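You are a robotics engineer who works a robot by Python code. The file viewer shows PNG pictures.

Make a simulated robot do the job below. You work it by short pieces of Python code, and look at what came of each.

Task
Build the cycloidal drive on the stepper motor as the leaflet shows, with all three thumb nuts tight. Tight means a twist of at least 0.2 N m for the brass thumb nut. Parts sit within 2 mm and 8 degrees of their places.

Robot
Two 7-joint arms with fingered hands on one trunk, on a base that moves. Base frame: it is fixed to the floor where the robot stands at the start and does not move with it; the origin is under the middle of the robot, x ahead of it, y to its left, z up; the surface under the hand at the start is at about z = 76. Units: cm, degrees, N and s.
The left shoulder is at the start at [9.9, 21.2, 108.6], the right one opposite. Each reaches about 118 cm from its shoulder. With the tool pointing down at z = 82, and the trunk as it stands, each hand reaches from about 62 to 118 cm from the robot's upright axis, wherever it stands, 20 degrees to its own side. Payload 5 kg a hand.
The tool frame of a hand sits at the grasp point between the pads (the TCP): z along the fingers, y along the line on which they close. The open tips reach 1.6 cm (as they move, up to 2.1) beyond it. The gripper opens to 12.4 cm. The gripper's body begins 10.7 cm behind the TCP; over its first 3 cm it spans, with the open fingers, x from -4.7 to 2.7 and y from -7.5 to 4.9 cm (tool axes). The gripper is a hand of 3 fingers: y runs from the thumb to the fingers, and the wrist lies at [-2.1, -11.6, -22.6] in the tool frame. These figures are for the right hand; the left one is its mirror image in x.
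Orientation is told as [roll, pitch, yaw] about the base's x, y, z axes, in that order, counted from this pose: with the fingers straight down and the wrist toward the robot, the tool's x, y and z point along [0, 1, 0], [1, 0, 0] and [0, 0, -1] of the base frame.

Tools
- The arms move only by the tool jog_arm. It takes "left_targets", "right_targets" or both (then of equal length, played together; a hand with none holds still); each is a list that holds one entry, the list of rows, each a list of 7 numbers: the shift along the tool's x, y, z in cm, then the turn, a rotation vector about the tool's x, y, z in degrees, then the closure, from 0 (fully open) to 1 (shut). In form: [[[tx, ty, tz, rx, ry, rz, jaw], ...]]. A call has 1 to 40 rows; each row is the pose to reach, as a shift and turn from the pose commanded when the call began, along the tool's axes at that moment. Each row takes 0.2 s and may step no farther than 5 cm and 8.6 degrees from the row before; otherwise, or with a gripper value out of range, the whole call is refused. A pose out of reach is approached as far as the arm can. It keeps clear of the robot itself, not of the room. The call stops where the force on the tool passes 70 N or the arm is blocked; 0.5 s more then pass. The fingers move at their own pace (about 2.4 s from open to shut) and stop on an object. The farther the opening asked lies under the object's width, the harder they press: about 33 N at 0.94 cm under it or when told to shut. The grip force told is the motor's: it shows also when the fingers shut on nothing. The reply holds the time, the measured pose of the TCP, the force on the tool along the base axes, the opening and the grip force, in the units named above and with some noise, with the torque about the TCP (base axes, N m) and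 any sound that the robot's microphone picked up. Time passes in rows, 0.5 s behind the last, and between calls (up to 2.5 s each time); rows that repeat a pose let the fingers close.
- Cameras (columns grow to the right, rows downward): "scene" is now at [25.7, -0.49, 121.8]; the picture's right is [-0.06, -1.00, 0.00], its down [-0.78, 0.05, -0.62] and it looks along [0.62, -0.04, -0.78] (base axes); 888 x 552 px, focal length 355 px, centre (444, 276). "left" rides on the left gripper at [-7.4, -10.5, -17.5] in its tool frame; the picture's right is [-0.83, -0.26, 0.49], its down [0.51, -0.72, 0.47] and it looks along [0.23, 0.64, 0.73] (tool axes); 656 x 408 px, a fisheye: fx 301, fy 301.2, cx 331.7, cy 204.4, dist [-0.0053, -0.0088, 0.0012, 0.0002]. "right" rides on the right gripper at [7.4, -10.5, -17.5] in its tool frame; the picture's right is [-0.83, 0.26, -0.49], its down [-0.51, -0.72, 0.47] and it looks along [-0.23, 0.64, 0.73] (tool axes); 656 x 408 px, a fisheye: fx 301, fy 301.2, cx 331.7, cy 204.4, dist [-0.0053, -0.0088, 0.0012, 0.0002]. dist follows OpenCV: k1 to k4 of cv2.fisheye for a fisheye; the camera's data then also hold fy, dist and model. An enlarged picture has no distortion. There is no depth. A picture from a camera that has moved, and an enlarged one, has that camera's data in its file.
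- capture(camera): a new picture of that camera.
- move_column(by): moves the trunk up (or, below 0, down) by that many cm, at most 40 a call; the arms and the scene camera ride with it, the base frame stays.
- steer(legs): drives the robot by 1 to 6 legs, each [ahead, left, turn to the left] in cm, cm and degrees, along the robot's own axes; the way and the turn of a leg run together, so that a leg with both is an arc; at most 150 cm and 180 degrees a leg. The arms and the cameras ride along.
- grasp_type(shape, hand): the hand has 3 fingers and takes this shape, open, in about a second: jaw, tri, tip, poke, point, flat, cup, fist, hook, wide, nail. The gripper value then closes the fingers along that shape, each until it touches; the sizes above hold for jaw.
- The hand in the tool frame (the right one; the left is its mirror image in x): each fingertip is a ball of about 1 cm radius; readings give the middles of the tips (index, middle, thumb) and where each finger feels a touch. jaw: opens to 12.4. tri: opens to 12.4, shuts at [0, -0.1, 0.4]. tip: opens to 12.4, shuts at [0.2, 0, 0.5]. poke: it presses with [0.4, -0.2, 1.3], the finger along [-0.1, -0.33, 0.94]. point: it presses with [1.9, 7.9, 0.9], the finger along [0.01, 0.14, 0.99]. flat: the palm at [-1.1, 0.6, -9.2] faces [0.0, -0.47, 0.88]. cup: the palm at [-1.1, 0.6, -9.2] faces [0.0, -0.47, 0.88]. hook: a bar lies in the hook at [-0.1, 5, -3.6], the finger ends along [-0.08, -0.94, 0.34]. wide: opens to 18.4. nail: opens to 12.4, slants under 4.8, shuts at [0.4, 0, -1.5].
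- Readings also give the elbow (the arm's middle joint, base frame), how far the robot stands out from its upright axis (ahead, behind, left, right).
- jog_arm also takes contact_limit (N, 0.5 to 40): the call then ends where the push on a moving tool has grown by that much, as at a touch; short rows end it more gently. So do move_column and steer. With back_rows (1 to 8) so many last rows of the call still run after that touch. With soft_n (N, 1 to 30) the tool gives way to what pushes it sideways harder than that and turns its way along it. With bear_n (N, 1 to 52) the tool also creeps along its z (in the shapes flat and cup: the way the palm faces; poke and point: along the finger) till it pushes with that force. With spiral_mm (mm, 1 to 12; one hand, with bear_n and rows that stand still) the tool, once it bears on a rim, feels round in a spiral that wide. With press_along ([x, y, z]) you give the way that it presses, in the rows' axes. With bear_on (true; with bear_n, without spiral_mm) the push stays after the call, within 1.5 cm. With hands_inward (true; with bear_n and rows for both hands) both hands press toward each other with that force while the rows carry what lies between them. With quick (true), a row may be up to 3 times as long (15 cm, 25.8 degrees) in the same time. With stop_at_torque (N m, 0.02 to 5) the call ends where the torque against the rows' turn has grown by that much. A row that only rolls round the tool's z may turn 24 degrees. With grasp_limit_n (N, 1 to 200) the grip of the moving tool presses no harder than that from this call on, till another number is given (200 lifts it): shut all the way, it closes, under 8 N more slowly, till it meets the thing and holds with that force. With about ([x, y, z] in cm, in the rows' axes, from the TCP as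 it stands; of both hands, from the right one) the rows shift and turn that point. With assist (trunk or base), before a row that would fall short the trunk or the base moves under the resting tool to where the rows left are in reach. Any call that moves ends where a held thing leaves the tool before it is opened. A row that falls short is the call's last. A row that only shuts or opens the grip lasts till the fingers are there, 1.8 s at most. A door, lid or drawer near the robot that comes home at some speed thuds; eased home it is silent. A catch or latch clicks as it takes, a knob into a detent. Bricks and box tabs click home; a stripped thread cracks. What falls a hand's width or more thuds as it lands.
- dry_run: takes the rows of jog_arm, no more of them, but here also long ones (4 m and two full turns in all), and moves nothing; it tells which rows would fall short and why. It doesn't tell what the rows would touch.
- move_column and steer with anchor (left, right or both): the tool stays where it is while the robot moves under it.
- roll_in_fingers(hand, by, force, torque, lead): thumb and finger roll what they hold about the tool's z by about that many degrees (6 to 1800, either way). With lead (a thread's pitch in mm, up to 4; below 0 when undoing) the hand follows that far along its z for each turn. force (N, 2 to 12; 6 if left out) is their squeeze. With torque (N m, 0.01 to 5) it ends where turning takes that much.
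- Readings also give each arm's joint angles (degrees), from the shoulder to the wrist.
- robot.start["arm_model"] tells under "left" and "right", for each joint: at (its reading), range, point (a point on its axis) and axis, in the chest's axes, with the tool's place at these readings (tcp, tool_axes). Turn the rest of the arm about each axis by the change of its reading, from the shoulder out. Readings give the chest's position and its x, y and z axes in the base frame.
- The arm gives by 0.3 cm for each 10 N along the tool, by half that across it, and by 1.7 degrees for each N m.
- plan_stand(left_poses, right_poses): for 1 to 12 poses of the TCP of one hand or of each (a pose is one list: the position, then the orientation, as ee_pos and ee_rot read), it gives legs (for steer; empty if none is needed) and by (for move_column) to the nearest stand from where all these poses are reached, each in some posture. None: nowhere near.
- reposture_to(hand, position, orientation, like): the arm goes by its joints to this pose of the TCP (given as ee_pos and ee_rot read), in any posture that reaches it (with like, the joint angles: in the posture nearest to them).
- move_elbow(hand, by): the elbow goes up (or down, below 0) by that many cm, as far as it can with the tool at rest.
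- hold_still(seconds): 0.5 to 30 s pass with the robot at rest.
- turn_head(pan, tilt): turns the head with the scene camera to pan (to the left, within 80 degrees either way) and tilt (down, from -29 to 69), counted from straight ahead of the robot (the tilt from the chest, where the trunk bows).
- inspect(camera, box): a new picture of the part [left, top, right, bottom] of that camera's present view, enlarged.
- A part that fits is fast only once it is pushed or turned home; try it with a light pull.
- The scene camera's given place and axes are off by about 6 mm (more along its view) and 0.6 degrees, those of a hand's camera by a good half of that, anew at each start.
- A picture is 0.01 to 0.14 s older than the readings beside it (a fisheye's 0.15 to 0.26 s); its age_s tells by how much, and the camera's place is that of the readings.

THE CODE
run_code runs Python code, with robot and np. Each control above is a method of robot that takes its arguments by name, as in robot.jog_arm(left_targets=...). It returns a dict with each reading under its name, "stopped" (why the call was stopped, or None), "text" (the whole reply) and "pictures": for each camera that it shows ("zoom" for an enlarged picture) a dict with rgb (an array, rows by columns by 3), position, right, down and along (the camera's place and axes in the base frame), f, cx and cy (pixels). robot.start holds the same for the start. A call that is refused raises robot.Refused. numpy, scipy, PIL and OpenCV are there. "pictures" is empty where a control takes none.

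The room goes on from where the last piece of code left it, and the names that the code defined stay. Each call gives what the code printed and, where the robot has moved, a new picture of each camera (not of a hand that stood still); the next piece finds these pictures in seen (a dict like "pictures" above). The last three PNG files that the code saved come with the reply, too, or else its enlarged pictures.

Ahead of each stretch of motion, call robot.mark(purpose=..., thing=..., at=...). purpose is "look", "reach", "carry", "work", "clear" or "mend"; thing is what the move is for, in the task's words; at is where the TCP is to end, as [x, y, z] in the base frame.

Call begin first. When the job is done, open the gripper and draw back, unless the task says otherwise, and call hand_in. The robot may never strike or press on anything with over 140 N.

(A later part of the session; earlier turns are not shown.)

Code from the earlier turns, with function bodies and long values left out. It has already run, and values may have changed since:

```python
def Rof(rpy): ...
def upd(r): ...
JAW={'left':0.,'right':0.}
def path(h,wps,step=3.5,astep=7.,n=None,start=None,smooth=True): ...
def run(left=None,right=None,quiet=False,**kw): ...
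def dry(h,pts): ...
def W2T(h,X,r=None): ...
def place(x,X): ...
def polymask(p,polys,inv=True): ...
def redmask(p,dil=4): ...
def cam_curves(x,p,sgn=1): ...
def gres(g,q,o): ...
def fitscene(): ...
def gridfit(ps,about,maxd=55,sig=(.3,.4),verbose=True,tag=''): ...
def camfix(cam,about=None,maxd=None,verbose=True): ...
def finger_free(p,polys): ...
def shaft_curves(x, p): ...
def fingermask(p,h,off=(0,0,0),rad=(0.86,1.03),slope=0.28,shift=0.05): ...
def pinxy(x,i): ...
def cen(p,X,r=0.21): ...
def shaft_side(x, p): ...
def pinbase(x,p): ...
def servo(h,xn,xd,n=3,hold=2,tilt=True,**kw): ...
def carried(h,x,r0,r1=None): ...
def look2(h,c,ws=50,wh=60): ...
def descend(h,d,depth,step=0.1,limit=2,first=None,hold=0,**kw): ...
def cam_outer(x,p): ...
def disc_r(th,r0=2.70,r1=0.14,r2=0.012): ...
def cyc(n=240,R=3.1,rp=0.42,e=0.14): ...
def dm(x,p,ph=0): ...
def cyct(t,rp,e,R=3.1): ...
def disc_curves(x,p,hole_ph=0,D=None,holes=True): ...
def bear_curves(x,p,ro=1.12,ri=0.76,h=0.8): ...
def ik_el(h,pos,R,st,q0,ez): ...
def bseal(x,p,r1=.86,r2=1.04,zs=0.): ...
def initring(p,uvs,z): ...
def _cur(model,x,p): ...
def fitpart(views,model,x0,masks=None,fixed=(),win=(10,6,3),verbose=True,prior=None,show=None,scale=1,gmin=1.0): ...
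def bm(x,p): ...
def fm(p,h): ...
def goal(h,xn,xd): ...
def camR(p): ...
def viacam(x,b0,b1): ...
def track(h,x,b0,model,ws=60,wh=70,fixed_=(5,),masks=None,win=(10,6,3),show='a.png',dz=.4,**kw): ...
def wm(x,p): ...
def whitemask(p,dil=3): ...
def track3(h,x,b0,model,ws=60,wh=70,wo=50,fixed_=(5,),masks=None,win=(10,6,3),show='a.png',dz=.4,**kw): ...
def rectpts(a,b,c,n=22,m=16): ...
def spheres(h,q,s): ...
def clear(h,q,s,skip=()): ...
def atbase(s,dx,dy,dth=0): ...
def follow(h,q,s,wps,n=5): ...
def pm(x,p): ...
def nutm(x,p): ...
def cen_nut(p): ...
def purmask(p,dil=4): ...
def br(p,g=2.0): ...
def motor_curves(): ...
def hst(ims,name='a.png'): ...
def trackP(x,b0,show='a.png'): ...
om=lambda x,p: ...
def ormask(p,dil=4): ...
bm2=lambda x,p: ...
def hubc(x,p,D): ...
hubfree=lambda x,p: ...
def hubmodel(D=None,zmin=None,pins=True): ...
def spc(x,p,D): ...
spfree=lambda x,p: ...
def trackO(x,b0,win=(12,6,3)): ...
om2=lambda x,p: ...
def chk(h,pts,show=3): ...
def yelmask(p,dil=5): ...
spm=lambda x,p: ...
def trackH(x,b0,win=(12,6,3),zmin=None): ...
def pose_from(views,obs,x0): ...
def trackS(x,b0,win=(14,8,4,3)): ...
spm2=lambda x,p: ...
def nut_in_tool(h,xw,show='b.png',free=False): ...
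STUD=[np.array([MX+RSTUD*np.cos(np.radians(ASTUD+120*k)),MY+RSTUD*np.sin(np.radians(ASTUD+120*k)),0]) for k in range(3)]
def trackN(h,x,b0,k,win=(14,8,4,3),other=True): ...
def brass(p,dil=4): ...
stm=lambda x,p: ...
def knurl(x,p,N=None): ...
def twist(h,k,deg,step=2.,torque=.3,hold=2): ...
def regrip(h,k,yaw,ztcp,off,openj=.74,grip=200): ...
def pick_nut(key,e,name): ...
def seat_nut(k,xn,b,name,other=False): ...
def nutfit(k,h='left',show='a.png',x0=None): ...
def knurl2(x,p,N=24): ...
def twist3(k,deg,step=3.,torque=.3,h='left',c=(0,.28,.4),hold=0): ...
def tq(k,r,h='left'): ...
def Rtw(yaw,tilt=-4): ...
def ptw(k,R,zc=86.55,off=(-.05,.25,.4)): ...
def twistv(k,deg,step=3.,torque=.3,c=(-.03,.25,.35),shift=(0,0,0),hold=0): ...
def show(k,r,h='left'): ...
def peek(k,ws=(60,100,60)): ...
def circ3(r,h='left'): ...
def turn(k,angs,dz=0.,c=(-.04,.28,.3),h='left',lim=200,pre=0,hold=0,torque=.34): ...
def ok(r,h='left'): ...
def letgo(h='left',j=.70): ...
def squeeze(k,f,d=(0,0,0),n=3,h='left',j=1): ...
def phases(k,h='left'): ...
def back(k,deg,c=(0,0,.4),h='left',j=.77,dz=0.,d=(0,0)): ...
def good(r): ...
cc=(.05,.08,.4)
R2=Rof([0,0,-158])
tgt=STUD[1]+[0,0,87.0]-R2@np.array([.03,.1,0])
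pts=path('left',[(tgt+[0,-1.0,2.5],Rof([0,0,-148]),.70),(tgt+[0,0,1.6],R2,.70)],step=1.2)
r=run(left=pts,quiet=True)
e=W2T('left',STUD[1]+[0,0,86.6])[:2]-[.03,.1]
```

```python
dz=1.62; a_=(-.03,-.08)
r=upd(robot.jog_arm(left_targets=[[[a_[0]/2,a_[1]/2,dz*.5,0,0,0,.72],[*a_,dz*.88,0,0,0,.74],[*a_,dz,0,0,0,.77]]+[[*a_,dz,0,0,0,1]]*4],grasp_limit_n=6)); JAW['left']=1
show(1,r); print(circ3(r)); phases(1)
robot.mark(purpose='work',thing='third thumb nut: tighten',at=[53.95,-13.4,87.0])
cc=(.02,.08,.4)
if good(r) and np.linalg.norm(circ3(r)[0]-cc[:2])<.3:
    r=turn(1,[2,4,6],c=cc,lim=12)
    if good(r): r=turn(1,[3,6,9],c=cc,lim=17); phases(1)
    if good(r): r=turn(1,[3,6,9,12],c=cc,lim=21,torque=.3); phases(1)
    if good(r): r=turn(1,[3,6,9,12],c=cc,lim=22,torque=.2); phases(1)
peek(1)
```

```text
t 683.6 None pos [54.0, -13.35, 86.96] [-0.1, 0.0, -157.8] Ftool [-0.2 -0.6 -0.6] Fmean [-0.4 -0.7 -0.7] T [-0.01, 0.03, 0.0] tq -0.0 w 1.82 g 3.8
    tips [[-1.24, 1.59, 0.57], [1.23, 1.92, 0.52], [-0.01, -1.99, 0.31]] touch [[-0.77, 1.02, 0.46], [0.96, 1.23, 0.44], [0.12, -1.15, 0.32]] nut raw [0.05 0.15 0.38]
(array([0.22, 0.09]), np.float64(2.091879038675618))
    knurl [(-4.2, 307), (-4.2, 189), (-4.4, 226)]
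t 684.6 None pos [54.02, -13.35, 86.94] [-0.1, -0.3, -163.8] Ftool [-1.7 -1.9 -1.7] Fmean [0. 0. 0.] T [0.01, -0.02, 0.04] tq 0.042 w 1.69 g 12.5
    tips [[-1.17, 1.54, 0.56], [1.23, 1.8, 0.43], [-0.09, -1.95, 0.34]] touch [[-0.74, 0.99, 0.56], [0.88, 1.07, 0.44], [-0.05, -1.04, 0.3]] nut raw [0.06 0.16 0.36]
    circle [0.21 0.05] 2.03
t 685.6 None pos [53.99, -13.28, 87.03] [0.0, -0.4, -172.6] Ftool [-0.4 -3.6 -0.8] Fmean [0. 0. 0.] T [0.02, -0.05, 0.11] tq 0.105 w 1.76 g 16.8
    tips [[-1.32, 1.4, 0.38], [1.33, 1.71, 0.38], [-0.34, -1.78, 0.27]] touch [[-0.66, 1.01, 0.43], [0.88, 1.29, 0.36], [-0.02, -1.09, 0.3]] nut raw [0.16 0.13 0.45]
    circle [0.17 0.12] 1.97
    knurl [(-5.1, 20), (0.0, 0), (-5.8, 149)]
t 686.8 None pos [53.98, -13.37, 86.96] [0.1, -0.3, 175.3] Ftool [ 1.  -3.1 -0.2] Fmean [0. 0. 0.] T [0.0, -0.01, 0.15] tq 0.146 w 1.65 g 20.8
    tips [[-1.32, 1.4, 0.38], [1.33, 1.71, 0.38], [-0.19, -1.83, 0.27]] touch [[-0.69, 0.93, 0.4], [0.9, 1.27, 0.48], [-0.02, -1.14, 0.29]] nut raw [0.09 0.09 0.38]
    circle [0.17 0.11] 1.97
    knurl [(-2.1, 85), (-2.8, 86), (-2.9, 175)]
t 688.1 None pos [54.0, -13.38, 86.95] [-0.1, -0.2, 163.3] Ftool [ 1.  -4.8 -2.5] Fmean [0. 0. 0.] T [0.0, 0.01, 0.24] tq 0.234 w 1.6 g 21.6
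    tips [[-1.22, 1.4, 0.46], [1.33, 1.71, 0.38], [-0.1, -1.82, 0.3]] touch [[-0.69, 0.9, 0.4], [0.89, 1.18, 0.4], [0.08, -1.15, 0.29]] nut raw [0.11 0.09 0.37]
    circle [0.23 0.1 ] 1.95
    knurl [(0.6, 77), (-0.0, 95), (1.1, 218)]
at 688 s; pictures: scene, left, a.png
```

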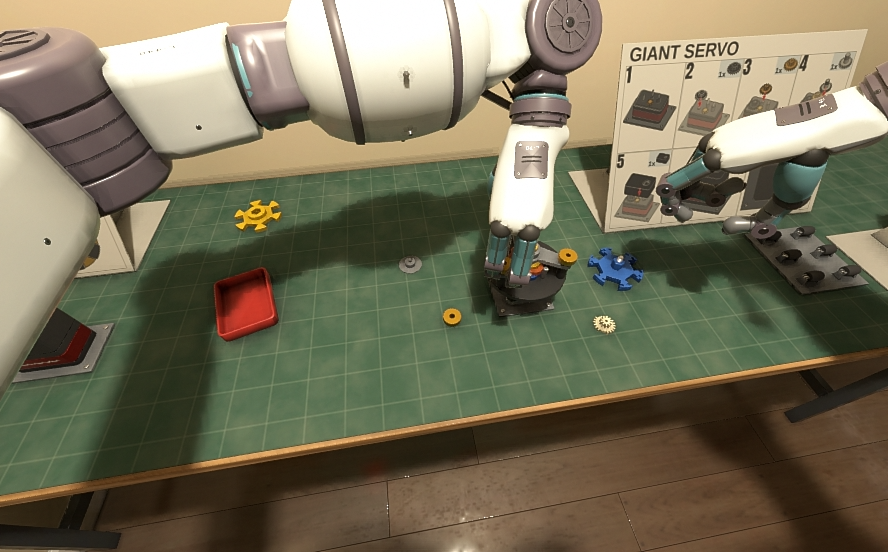

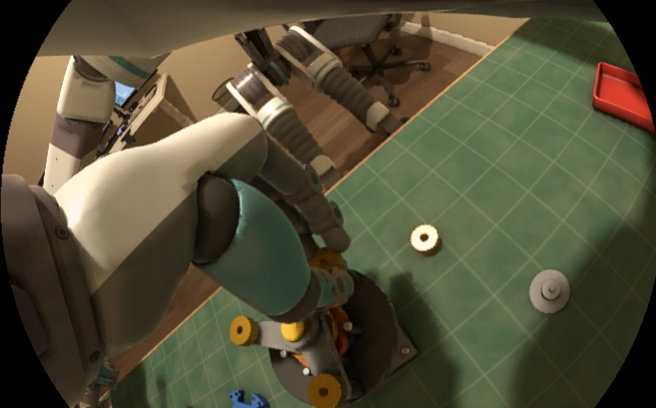

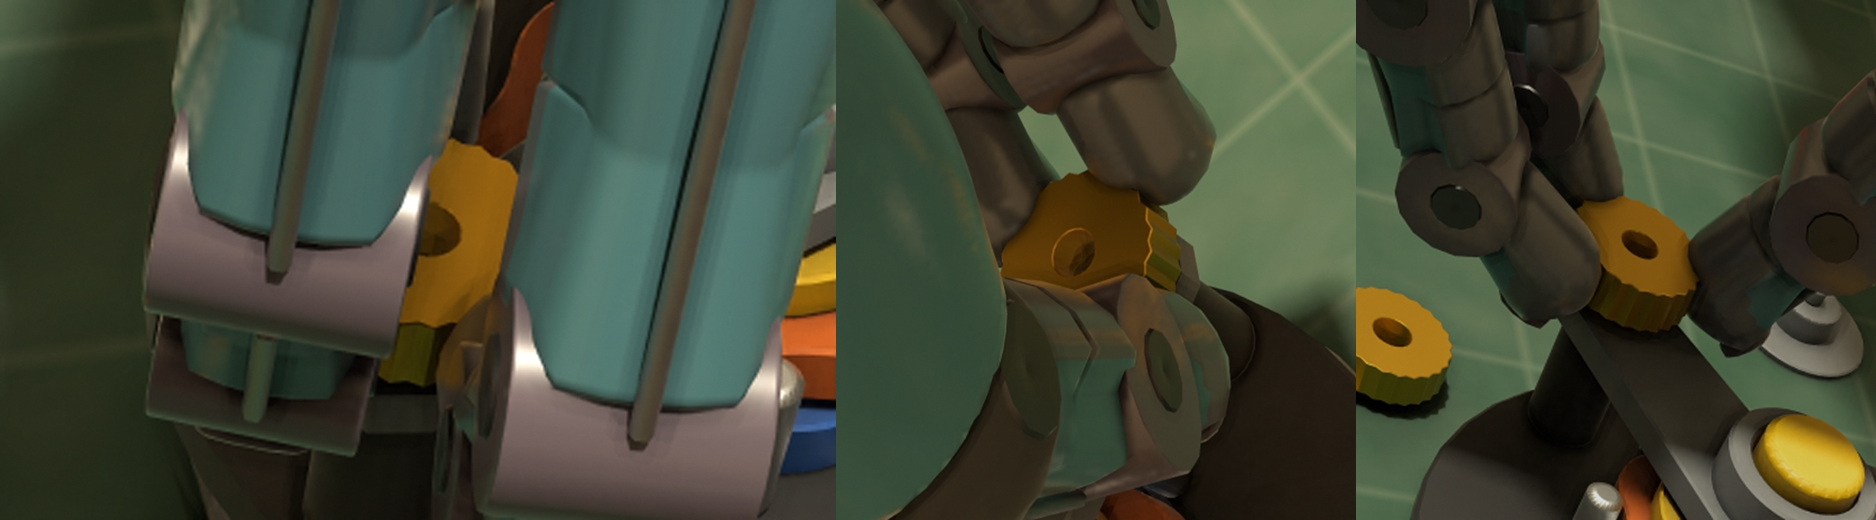

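```python
r=back(1,39,c=cc,dz=0,d=(.05,0)); phases(1)
r=squeeze(1,6,n=4)
r=turn(1,[2,4,6],c=cc,lim=12)
if good(r): r=turn(1,[2,4,6],c=cc,lim=17)
if good(r): r=turn(1,[2,4,6],c=cc,lim=21); phases(1)
if good(r): r=turn(1,[3,6,9,11],c=cc,lim=24,torque=.25); phases(1)
if good(r) and tq(1,r)<.29: r=turn(1,[3,6,9,11],c=cc,lim=24,torque=.2); phases(1)
peek(1)
```

```text
t 691.4 None pos [53.91, -13.37, 87.16] [-0.2, 0.1, -158.3] Ftool [ 0.1  0.6 -0.1] Fmean [0. 0. 0.] T [0.0, -0.02, 0.03] tq 0.03 w 2.96 g 0.1
    tips [[-1.29, 2.4, 0.49], [1.19, 2.37, 0.51], [0.0, -2.5, 0.36]] touch None nut raw [0.07 0.06 0.58]
    knurl [(-0.8, 543), (-0.3, 312), (-0.9, 349)]
t 693.1 None pos [53.9, -13.35, 87.11] [0.1, 0.0, -158.4] Ftool [-0.9  1.  -0.8] Fmean [-0.3  0.7 -0. ] T [-0.01, -0.01, 0.02] tq 0.021 w 1.58 g 4.0
    tips [[-1.24, 1.39, 0.5], [1.25, 1.79, 0.47], [-0.06, -2.12, 0.42]] touch [[-0.67, 0.82, 0.52], [0.87, 0.98, 0.51], [-0.03, -1.16, 0.31]] nut raw [0.09 0.06 0.53]
    circle [ 0.27 -0.06] 2.09
t 694.2 None pos [53.82, -13.33, 87.09] [0.2, -0.2, -164.2] Ftool [-1.9 -0.2 -0.6] Fmean [0. 0. 0.] T [0.01, 0.0, 0.03] tq 0.029 w 1.43 g 11.6
    tips [[-1.24, 1.39, 0.5], [1.26, 1.7, 0.44], [-0.13, -1.98, 0.36]] touch [[-0.79, 0.85, 0.47], [0.95, 1.01, 0.35], [-0.09, -1.21, 0.37]] nut raw [ 0.14 -0.02  0.51]
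    circle [ 0.2 -0. ] 2.0
t 695.3 None pos [54.01, -13.42, 87.1] [-0.1, -0.2, -169.9] Ftool [-1.4 -0.8 -2.3] Fmean [0. 0. 0.] T [0.0, -0.02, 0.07] tq 0.072 w 1.38 g 17.3
    tips [[-1.35, 1.31, 0.51], [1.33, 1.62, 0.41], [-0.2, -1.96, 0.29]] touch [[-0.79, 0.9, 0.46], [0.9, 1.03, 0.41], [-0.06, -1.14, 0.25]] nut raw [0.01 0.13 0.52]
    circle [0.16 0.  ] 2.0
t 696.2 None pos [54.01, -13.45, 87.13] [0.1, -0.3, -175.4] Ftool [-2.2 -2.  -0. ] Fmean [0. 0. 0.] T [-0.01, 0.0, 0.15] tq 0.153 w 1.28 g 21.0
    tips [[-1.35, 1.31, 0.51], [1.13, 1.65, 0.39], [-0.3, -1.85, 0.29]] touch [[-0.84, 0.94, 0.43], [0.82, 1.11, 0.4], [-0.12, -1.12, 0.32]] nut raw [-0.01  0.13  0.55]
    circle [0.09 0.03] 1.92
    knurl [(0.0, 0), (-0.2, 64), (-2.2, 233)]
t 697.3 None pos [54.06, -13.37, 87.09] [0.2, -0.4, 173.4] Ftool [-2.8 -2.5 -1. ] Fmean [0. 0. 0.] T [-0.03, 0.03, 0.21] tq 0.212 w 1.39 g 24.2
    tips [[-1.17, 1.34, 0.54], [1.36, 1.64, 0.46], [-0.25, -1.78, 0.27]] touch [[-0.82, 0.82, 0.52], [0.89, 1.16, 0.34], [-0.04, -1.11, 0.33]] nut raw [0.1  0.17 0.51]
    circle [0.26 0.07] 1.92
    knurl [(7.1, 120), (6.3, 99), (6.5, 202)]
t 698.5 None pos [54.07, -13.28, 87.02] [-0.2, 0.0, 162.5] Ftool [-1.7 -1.9  0.5] Fmean [0. 0. 0.] T [0.02, 0.03, 0.23] tq 0.228 w 1.39 g 23.6
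    tips [[-1.24, 1.19, 0.51], [1.36, 1.64, 0.46], [-0.22, -1.81, 0.28]] touch [[-0.77, 0.81, 0.45], [0.9, 1.1, 0.29], [-0.05, -1.1, 0.32]] nut raw [0.23 0.13 0.44]
    circle [0.3  0.04] 1.92
    knurl [(-4.6, 97), (-5.3, 129), (-5.6, 213)]
at 698 s; pictures: scene, a.png
```

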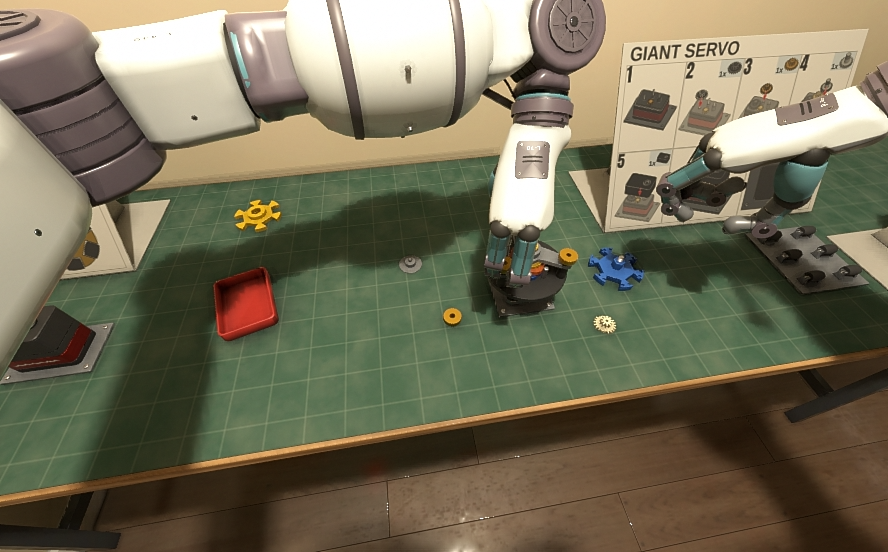

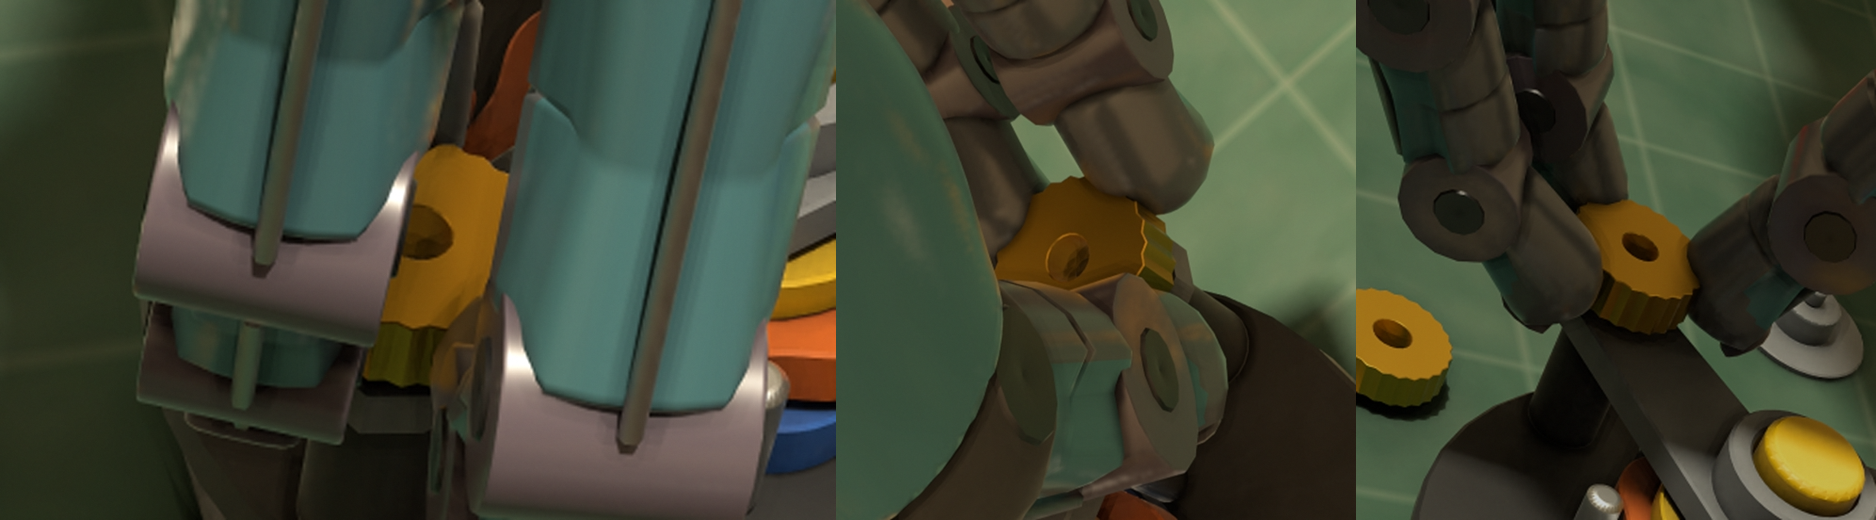

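```python
r=back(1,39,c=cc,dz=.05,d=(.04,0)); phases(1)
r=squeeze(1,6,n=4)
r=turn(1,[2,4,6],c=cc,lim=12)
if good(r): r=turn(1,[2,4,6],c=cc,lim=17)
if good(r): r=turn(1,[2,4,6],c=cc,lim=21); phases(1)
if good(r): r=turn(1,[3,6,9,11],c=cc,lim=24,torque=max(.04,.3-tq(1,r))); phases(1)
if good(r) and tq(1,r)<.28: r=turn(1,[3,6,9,11],c=cc,lim=24,torque=max(.04,.3-tq(1,r))); phases(1)
peek(1)
```

```text
t 701.0 None pos [53.96, -13.39, 86.98] [0.1, -0.1, -159.0] Ftool [-0.  -0.2 -0.5] Fmean [0. 0. 0.] T [-0.04, 0.0, -0.01] tq -0.01 w 2.97 g 0.0
    tips [[-1.19, 2.44, 0.55], [1.32, 2.31, 0.58], [-0.04, -2.45, 0.32]] touch None nut raw [0.03 0.1  0.4 ]
    knurl [(7.0, 548), (7.4, 328), (6.9, 379)]
t 702.7 None pos [53.97, -13.41, 86.98] [0.2, 0.0, -158.9] Ftool [-1.  -0.1 -0.5] Fmean [-0.3  0.  -0.1] T [-0.03, -0.01, -0.01] tq -0.009 w 1.71 g 5.1
    tips [[-1.38, 1.5, 0.52], [1.33, 1.69, 0.5], [0.02, -2.15, 0.27]] touch [[-0.75, 0.94, 0.45], [0.74, 0.97, 0.54], [-0.01, -1.25, 0.25]] nut raw [0.01 0.1  0.4 ]
    circle [ 0.09 -0.03] 2.12
t 704.2 None pos [54.01, -13.43, 87.03] [-0.1, 0.0, -164.9] Ftool [-0.3 -0.4  0.4] Fmean [0. 0. 0.] T [0.04, 0.0, 0.03] tq 0.03 w 1.63 g 11.8
    tips [[-1.38, 1.5, 0.52], [1.25, 1.59, 0.38], [-0.04, -2.04, 0.28]] touch [[-0.85, 0.89, 0.47], [0.85, 1.05, 0.31], [0.0, -1.2, 0.35]] nut raw [-0.01  0.13  0.45]
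    circle [-0.01 -0.01] 2.03
t 705.1 None pos [54.0, -13.42, 87.01] [-0.1, -0.1, -170.7] Ftool [-2.9 -2.4 -0.1] Fmean [0. 0. 0.] T [0.06, -0.03, 0.09] tq 0.093 w 1.63 g 17.3
    tips [[-1.2, 1.49, 0.52], [1.35, 1.5, 0.35], [-0.15, -1.98, 0.33]] touch [[-0.75, 0.9, 0.51], [0.9, 0.84, 0.36], [-0.01, -1.27, 0.36]] nut raw [0.02 0.12 0.43]
    circle [ 0.08 -0.02] 1.98
t 706.0 None pos [54.09, -13.42, 86.94] [0.0, -0.3, -176.6] Ftool [-3.3 -1.3  0.7] Fmean [0. 0. 0.] T [0.0, 0.0, 0.16] tq 0.167 w 1.56 g 21.3
    tips [[-1.2, 1.49, 0.52], [1.35, 1.5, 0.35], [-0.18, -1.89, 0.26]] touch [[-0.66, 1.05, 0.48], [0.93, 1.02, 0.42], [-0.15, -1.18, 0.34]] nut raw [0.02 0.21 0.36]
    circle [0.08 0.03] 1.94
    knurl [(7.4, 6), (7.2, 118), (6.0, 239)]
t 707.3 None pos [53.97, -13.65, 87.02] [-0.2, -0.3, 172.5] Ftool [ 3.  -2.7  0.2] Fmean [0. 0. 0.] T [0.05, 0.0, 0.23] tq 0.231 w 1.35 g 24.2
    tips [[-1.25, 1.44, 0.56], [1.29, 1.33, 0.43], [0.07, -1.96, 0.31]] touch [[-0.9, 0.97, 0.46], [0.72, 0.86, 0.39], [-0.03, -1.24, 0.32]] nut raw [-0.18  0.11  0.44]
    circle [-0.04 -0.05] 1.92
    knurl [(7.3, 25), (5.6, 84), (5.3, 314)]
t 708.4 None pos [53.95, -13.62, 87.11] [-0.3, -0.2, 161.1] Ftool [ 4.5 -3.6 -1.5] Fmean [0. 0. 0.] T [0.03, -0.03, -0.06] tq -0.061 w 0.84 g 23.8
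    tips [[-1.27, 1.2, 0.56], [1.28, 0.97, 0.29], [0.7, -1.33, 0.22]] touch [[-1.02, 1.04, 0.56], [0.91, 0.79, 0.5], [0.45, -0.87, 0.15]] nut raw [-0.13  0.12  0.53]
    circle [-0.08  0.09] 1.62
    knurl [(0.0, 0), (-0.3, 28), (2.5, 138)]
at 708 s; pictures: scene, left, a.png
```

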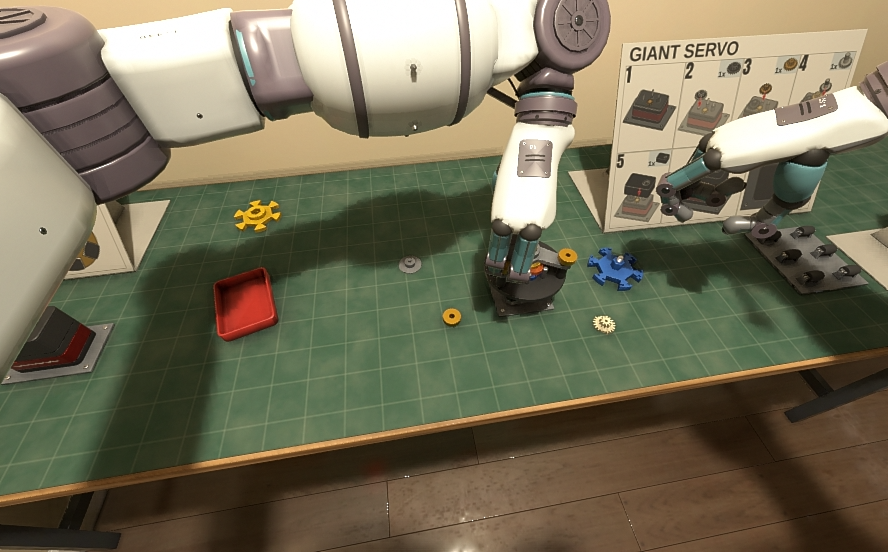

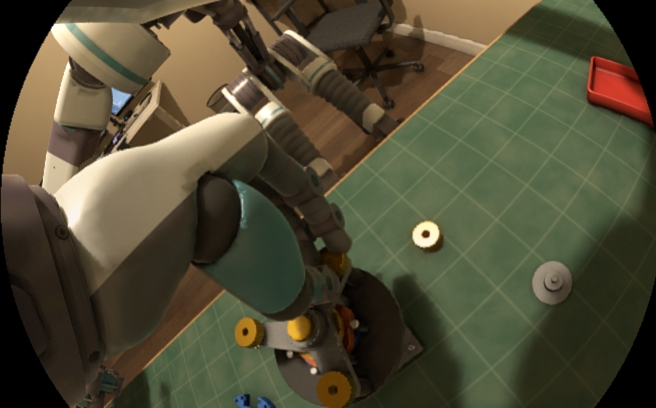

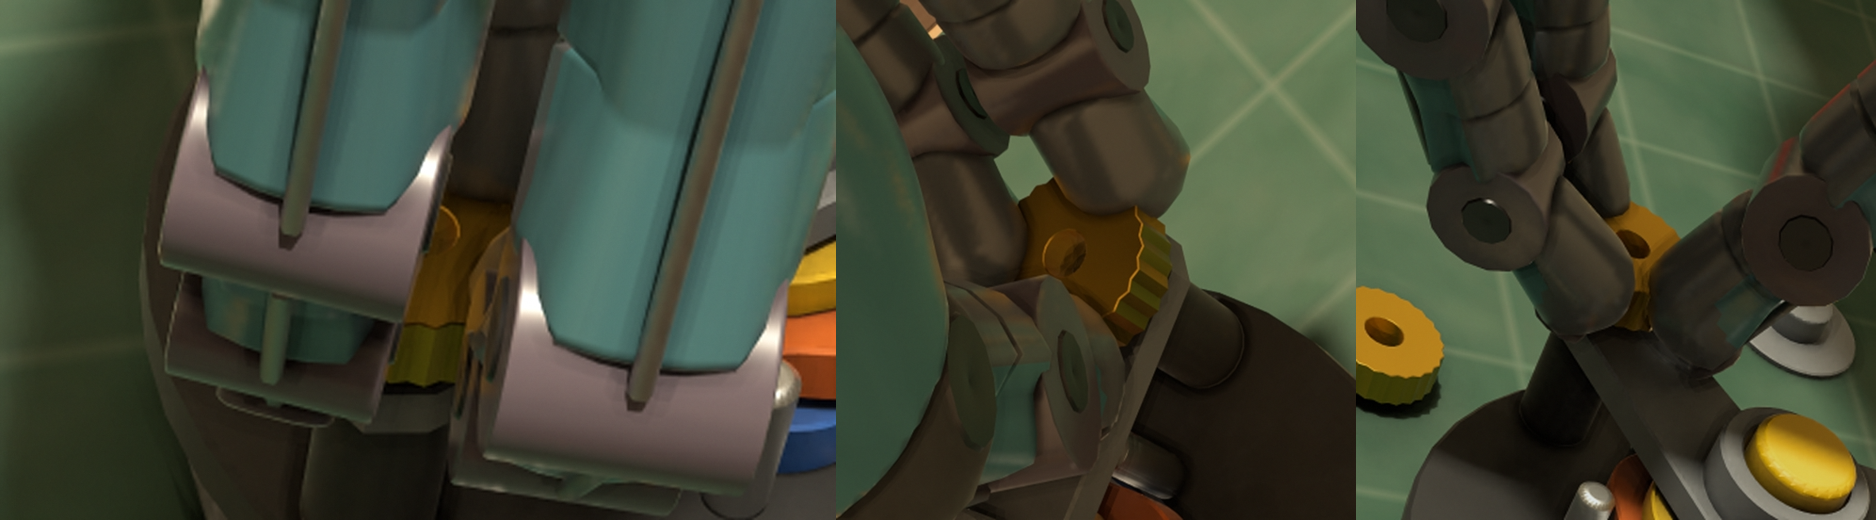

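```python
robot.mark(purpose='clear',thing='third thumb nut',at=[53.95,-13.4,87.05])
r=upd(robot.jog_arm(left_targets=[[[0,0,0,0,0,0,.8],[0,0,0,0,0,0,.74]]])); JAW['left']=.74; show(1,r)
phases(1); x,vs=nutfit(1)
```

```text
t 711.7 None pos [54.07, -13.62, 86.94] [-0.3, -0.2, 161.0] Ftool [-0.1 -0.1 -0.4] Fmean [ 0.3 -0.1  0.1] T [0.0, 0.03, 0.01] tq 0.01 w 3.26 g 0.0
    tips [[-1.22, 2.6, 0.55], [1.35, 2.59, 0.49], [-0.03, -2.67, 0.37]] touch None nut raw [-0.09  0.23  0.36]
    knurl [(4.5, 63), (3.1, 279), (2.6, 440)]
fit [(53.89), (-13.454), (87.023), (0.0), (0.0), (0.0), (1.22), (0.348), (0.89)] n [24, 111, 113] med 0.91 sd [0. 0. 0.]
in tool [0.07 0.37 0.11] raw [-0.1   0.22 -0.08] knurl [(4.0, 65), (3.0, 266), (2.9, 466)]
at 712 s; pictures: scene, left, a.png
```

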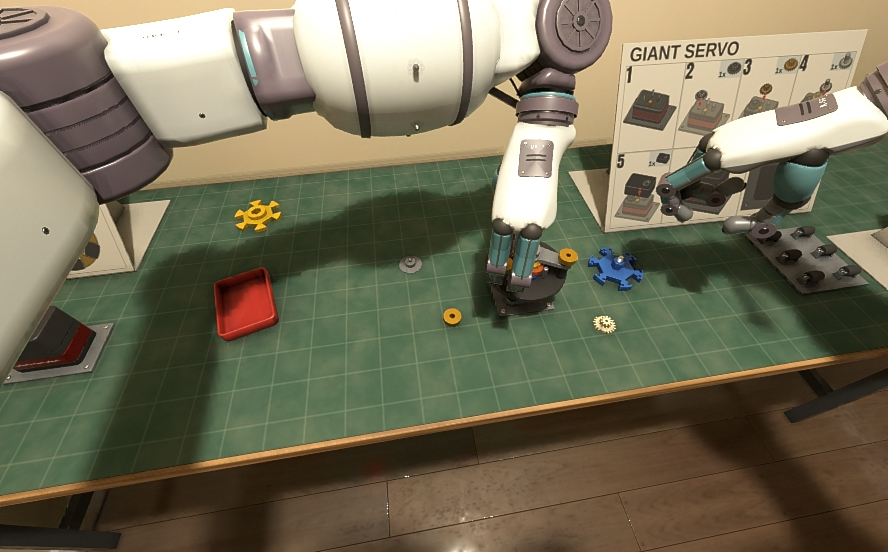

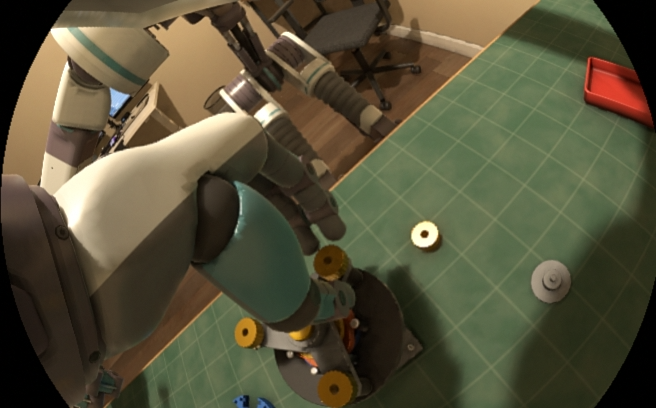

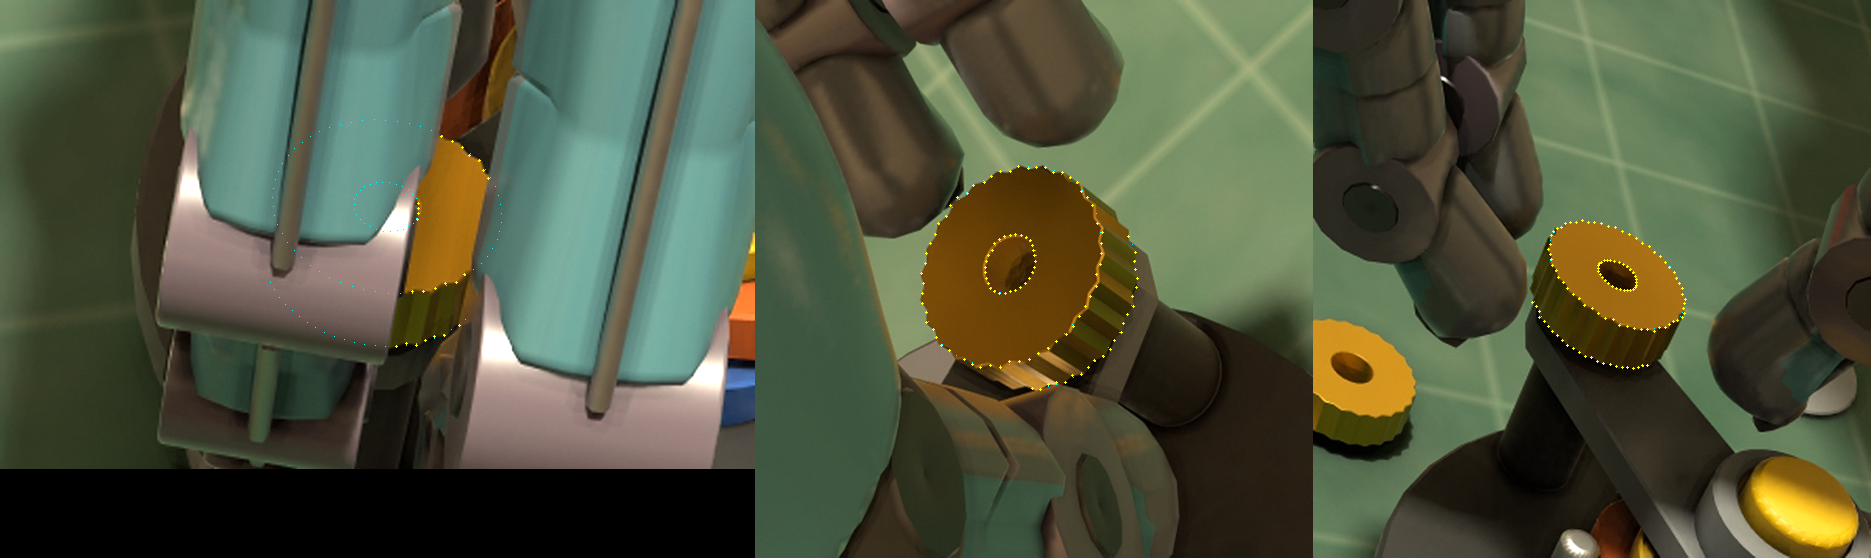

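```python
robot.mark(purpose='work',thing='third thumb nut: check that it is tight',at=[53.95,-13.4,87.0])
n=4; rws=[[-.06*(i+1)/n,0,0,0,0,-39.*(i+1)/n,.77] for i in range(n)]
r=upd(robot.jog_arm(left_targets=[rws],about=list(cc))); JAW['left']=.77; show(1,r)
r=squeeze(1,6,n=4)
r=turn(1,[2,4,6],c=cc,lim=12)
if good(r): r=turn(1,[2,4,6],c=cc,lim=17)
if good(r): r=turn(1,[2,4,6],c=cc,lim=21); phases(1)
if good(r): r=turn(1,[2.5,5,7],c=cc,lim=23,torque=max(.04,.3-tq(1,r))); phases(1)
peek(1)
```

```text
t 713.2 None pos [53.94, -13.31, 86.98] [-0.3, -0.1, -159.9] Ftool [0.6 0.3 0.1] Fmean [0. 0. 0.] T [0.0, 0.0, -0.03] tq -0.03 w 2.96 g 0.0
    tips [[-1.22, 2.44, 0.48], [1.33, 2.55, 0.46], [0.05, -2.64, 0.21]] touch None nut raw [0.12 0.11 0.4 ]
t 714.7 None pos [53.92, -13.3, 86.97] [-0.3, -0.2, -160.0] Ftool [-0.4  0.7  0.2] Fmean [-0.4  0.3 -0.2] T [0.01, -0.04, 0.02] tq 0.021 w 1.65 g 4.7
    tips [[-1.19, 1.47, 0.53], [1.18, 1.81, 0.54], [-0.06, -1.95, 0.28]] touch [[-0.68, 1.07, 0.56], [0.79, 1.08, 0.51], [0.0, -1.1, 0.31]] nut raw [0.13 0.09 0.39]
    circle [0.22 0.04] 2.01
t 715.7 None pos [53.95, -13.32, 86.95] [-0.3, -0.3, -165.8] Ftool [-1.3 -0.2 -0.3] Fmean [0. 0. 0.] T [-0.04, 0.05, 0.02] tq 0.021 w 1.56 g 12.1
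    tips [[-1.32, 1.48, 0.52], [1.26, 1.74, 0.49], [-0.07, -1.89, 0.36]] touch [[-0.78, 0.83, 0.51], [0.91, 1.04, 0.47], [-0.1, -1.16, 0.29]] nut raw [0.12 0.1  0.37]
    circle [0.12 0.1 ] 2.0
t 716.5 None pos [53.96, -13.33, 86.85] [-0.1, -0.4, -171.7] Ftool [-2.6 -0.5  0.1] Fmean [0. 0. 0.] T [0.04, 0.01, 0.09] tq 0.092 w 1.53 g 17.5
    tips [[-1.25, 1.44, 0.54], [1.3, 1.61, 0.37], [-0.17, -1.9, 0.28]] touch [[-0.82, 0.9, 0.52], [0.91, 0.99, 0.39], [-0.14, -1.15, 0.31]] nut raw [0.11 0.1  0.27]
    circle [0.12 0.04] 1.96
t 717.5 None pos [54.03, -13.39, 86.84] [-0.2, -0.1, -177.9] Ftool [-0.8 -1.  -0.7] Fmean [0. 0. 0.] T [0.02, -0.04, 0.13] tq 0.131 w 1.39 g 20.8
    tips [[-1.22, 1.39, 0.48], [1.3, 1.62, 0.48], [-0.31, -1.73, 0.22]] touch [[-0.69, 0.91, 0.48], [0.97, 1.12, 0.5], [-0.07, -1.02, 0.27]] nut raw [0.06 0.15 0.26]
    circle [0.17 0.1 ] 1.89
    knurl [(0.0, 0), (2.0, 102), (1.5, 205)]
t 718.4 None pos [54.03, -13.41, 86.85] [0.1, -0.4, 175.3] Ftool [-3.6  0.5 -0.3] Fmean [0. 0. 0.] T [-0.03, 0.06, 0.26] tq 0.266 w 1.47 g 23.4
    tips [[-1.21, 1.39, 0.49], [1.15, 1.52, 0.39], [-0.37, -1.77, 0.33]] touch [[-0.63, 0.85, 0.46], [0.78, 1.01, 0.37], [-0.05, -1.09, 0.34]] nut raw [0.06 0.15 0.27]
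    circle [0.05 0.03] 1.85
    knurl [(0.0, 0), (2.3, 87), (1.6, 189)]
at 718 s; pictures: scene, left, a.png
```

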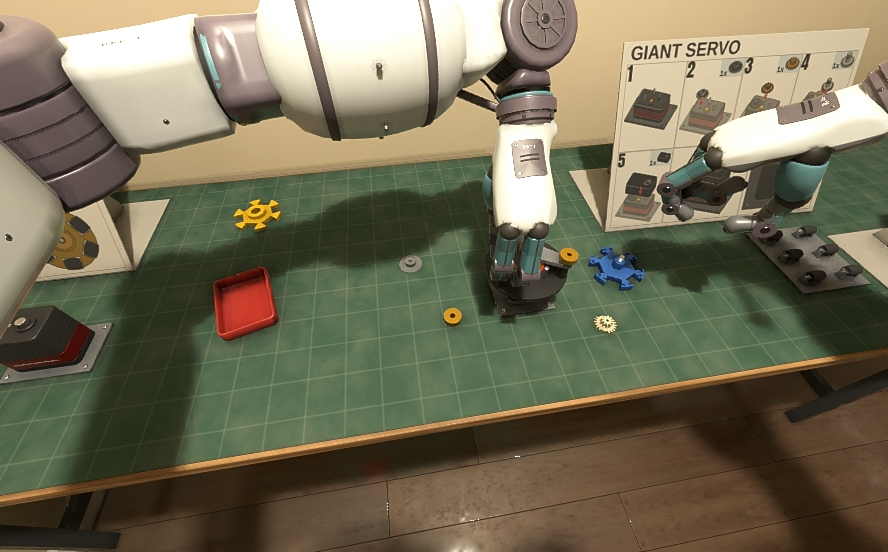

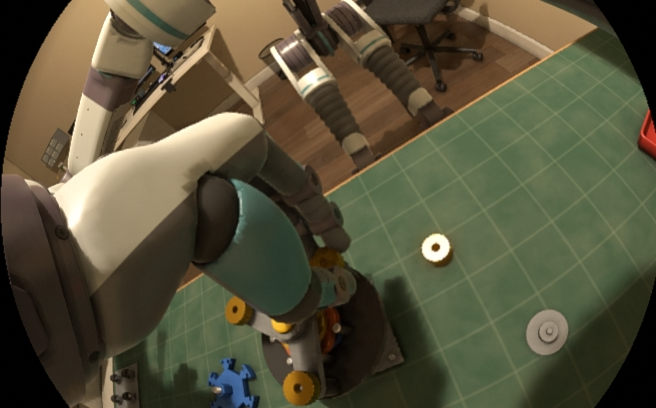

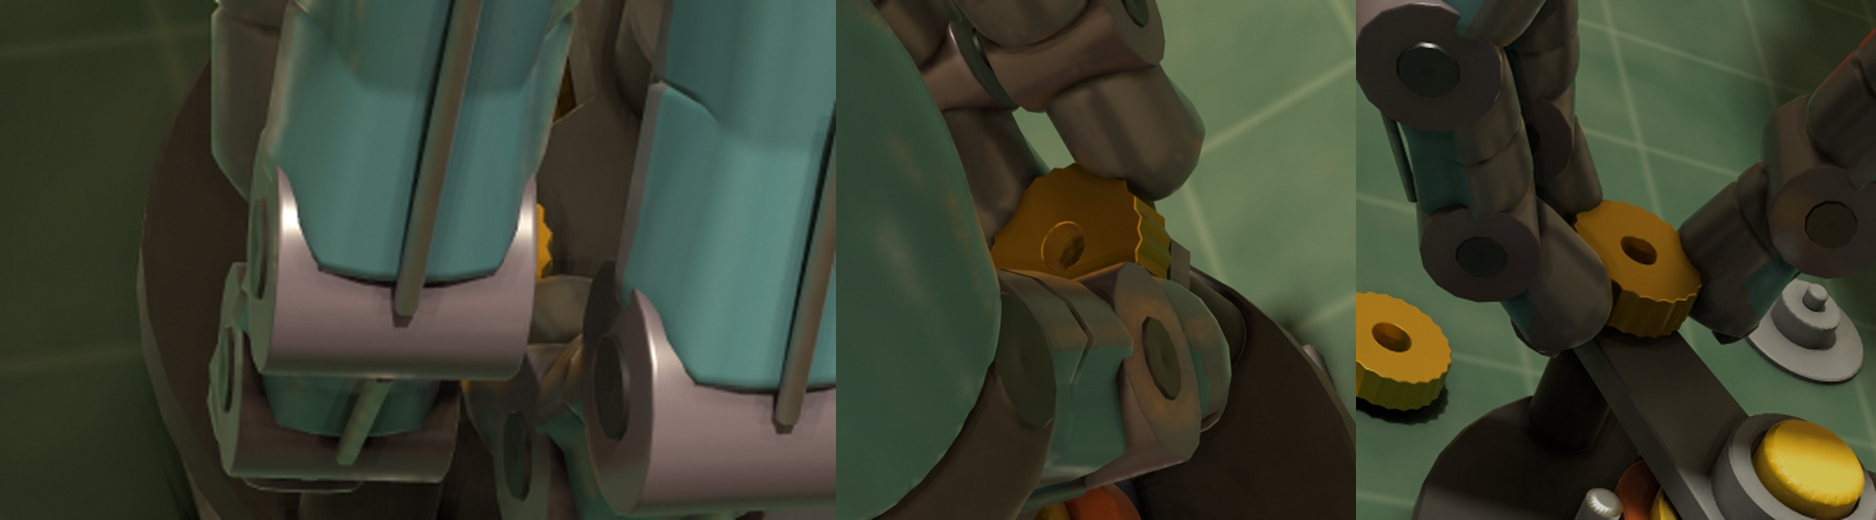

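```python
robot.mark(purpose='clear',thing='third thumb nut',at=[53.95,-13.4,89.4])
r=upd(robot.jog_arm(left_targets=[[[0,0,0,0,0,0,.76],[0,0,0,0,0,0,.72],[0,0,-.8,0,0,0,.70],[0,0,-1.8,0,0,0,.70],[0,0,-2.4,0,0,0,.70]]])); JAW['left']=.70; show(1,r)
print('nut1'); phases(1)
R2=Rof([0,0,-54]); tgt=STUD[0]+[0,0,87.0]-R2@np.array([.08,.1,0])
robot.mark(purpose='reach',thing='first thumb nut',at=[float(v) for v in tgt])
pts=path('left',[(tgt+[-.7,.4,2.5],Rof([0,0,-64]),.70),(tgt+[0,0,1.6],R2,.70)],step=1.2,astep=7.5)
r=run(left=pts,quiet=True); show(0,r)
e=W2T('left',STUD[0]+[0,0,86.6])[:2]-[.08,.1]; print('err',e.round(2))
for k in range(3): print('nut',k); phases(k)
```

```text
t 721.0 None pos [53.95, -13.59, 89.26] [0.1, -0.4, 174.8] Ftool [-0.6  0.2  0.5] Fmean [0. 0. 0.] T [0.01, -0.01, 0.02] tq 0.02 w 3.65 g 0.1
    tips [[-1.2, 2.92, 0.52], [1.22, 2.87, 0.44], [0.01, -2.98, 0.4]] touch None nut raw [-0.13  0.06  2.68]
nut1
    knurl [(0.0, 0), (2.8, 253), (2.5, 429)]
t 725.3 None pos [61.37, -18.28, 88.89] [-0.1, 0.0, -53.9] Ftool [-0.1 -0.1 -0.9] Fmean [0. 0. 0.] T [0.01, -0.02, 0.03] tq 0.03 w 3.65 g 0.1
    tips [[-1.2, 2.92, 0.52], [1.22, 2.87, 0.44], [0.01, -2.98, 0.4]] touch None nut raw [-0.04  0.13  2.31]
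err [-0.12  0.03]
nut 0
    knurl [(2.9, 264), (2.7, 601), (2.9, 523)]
nut 1
    knurl [(3.1, 328), (2.3, 672), (2.5, 535)]
nut 2
    knurl [(6.3, 777), (6.5, 835), (6.1, 413)]
at 725 s; pictures: scene, left, 4041_zoom.png, 4043_zoom.png, 4045_zoom.png
```

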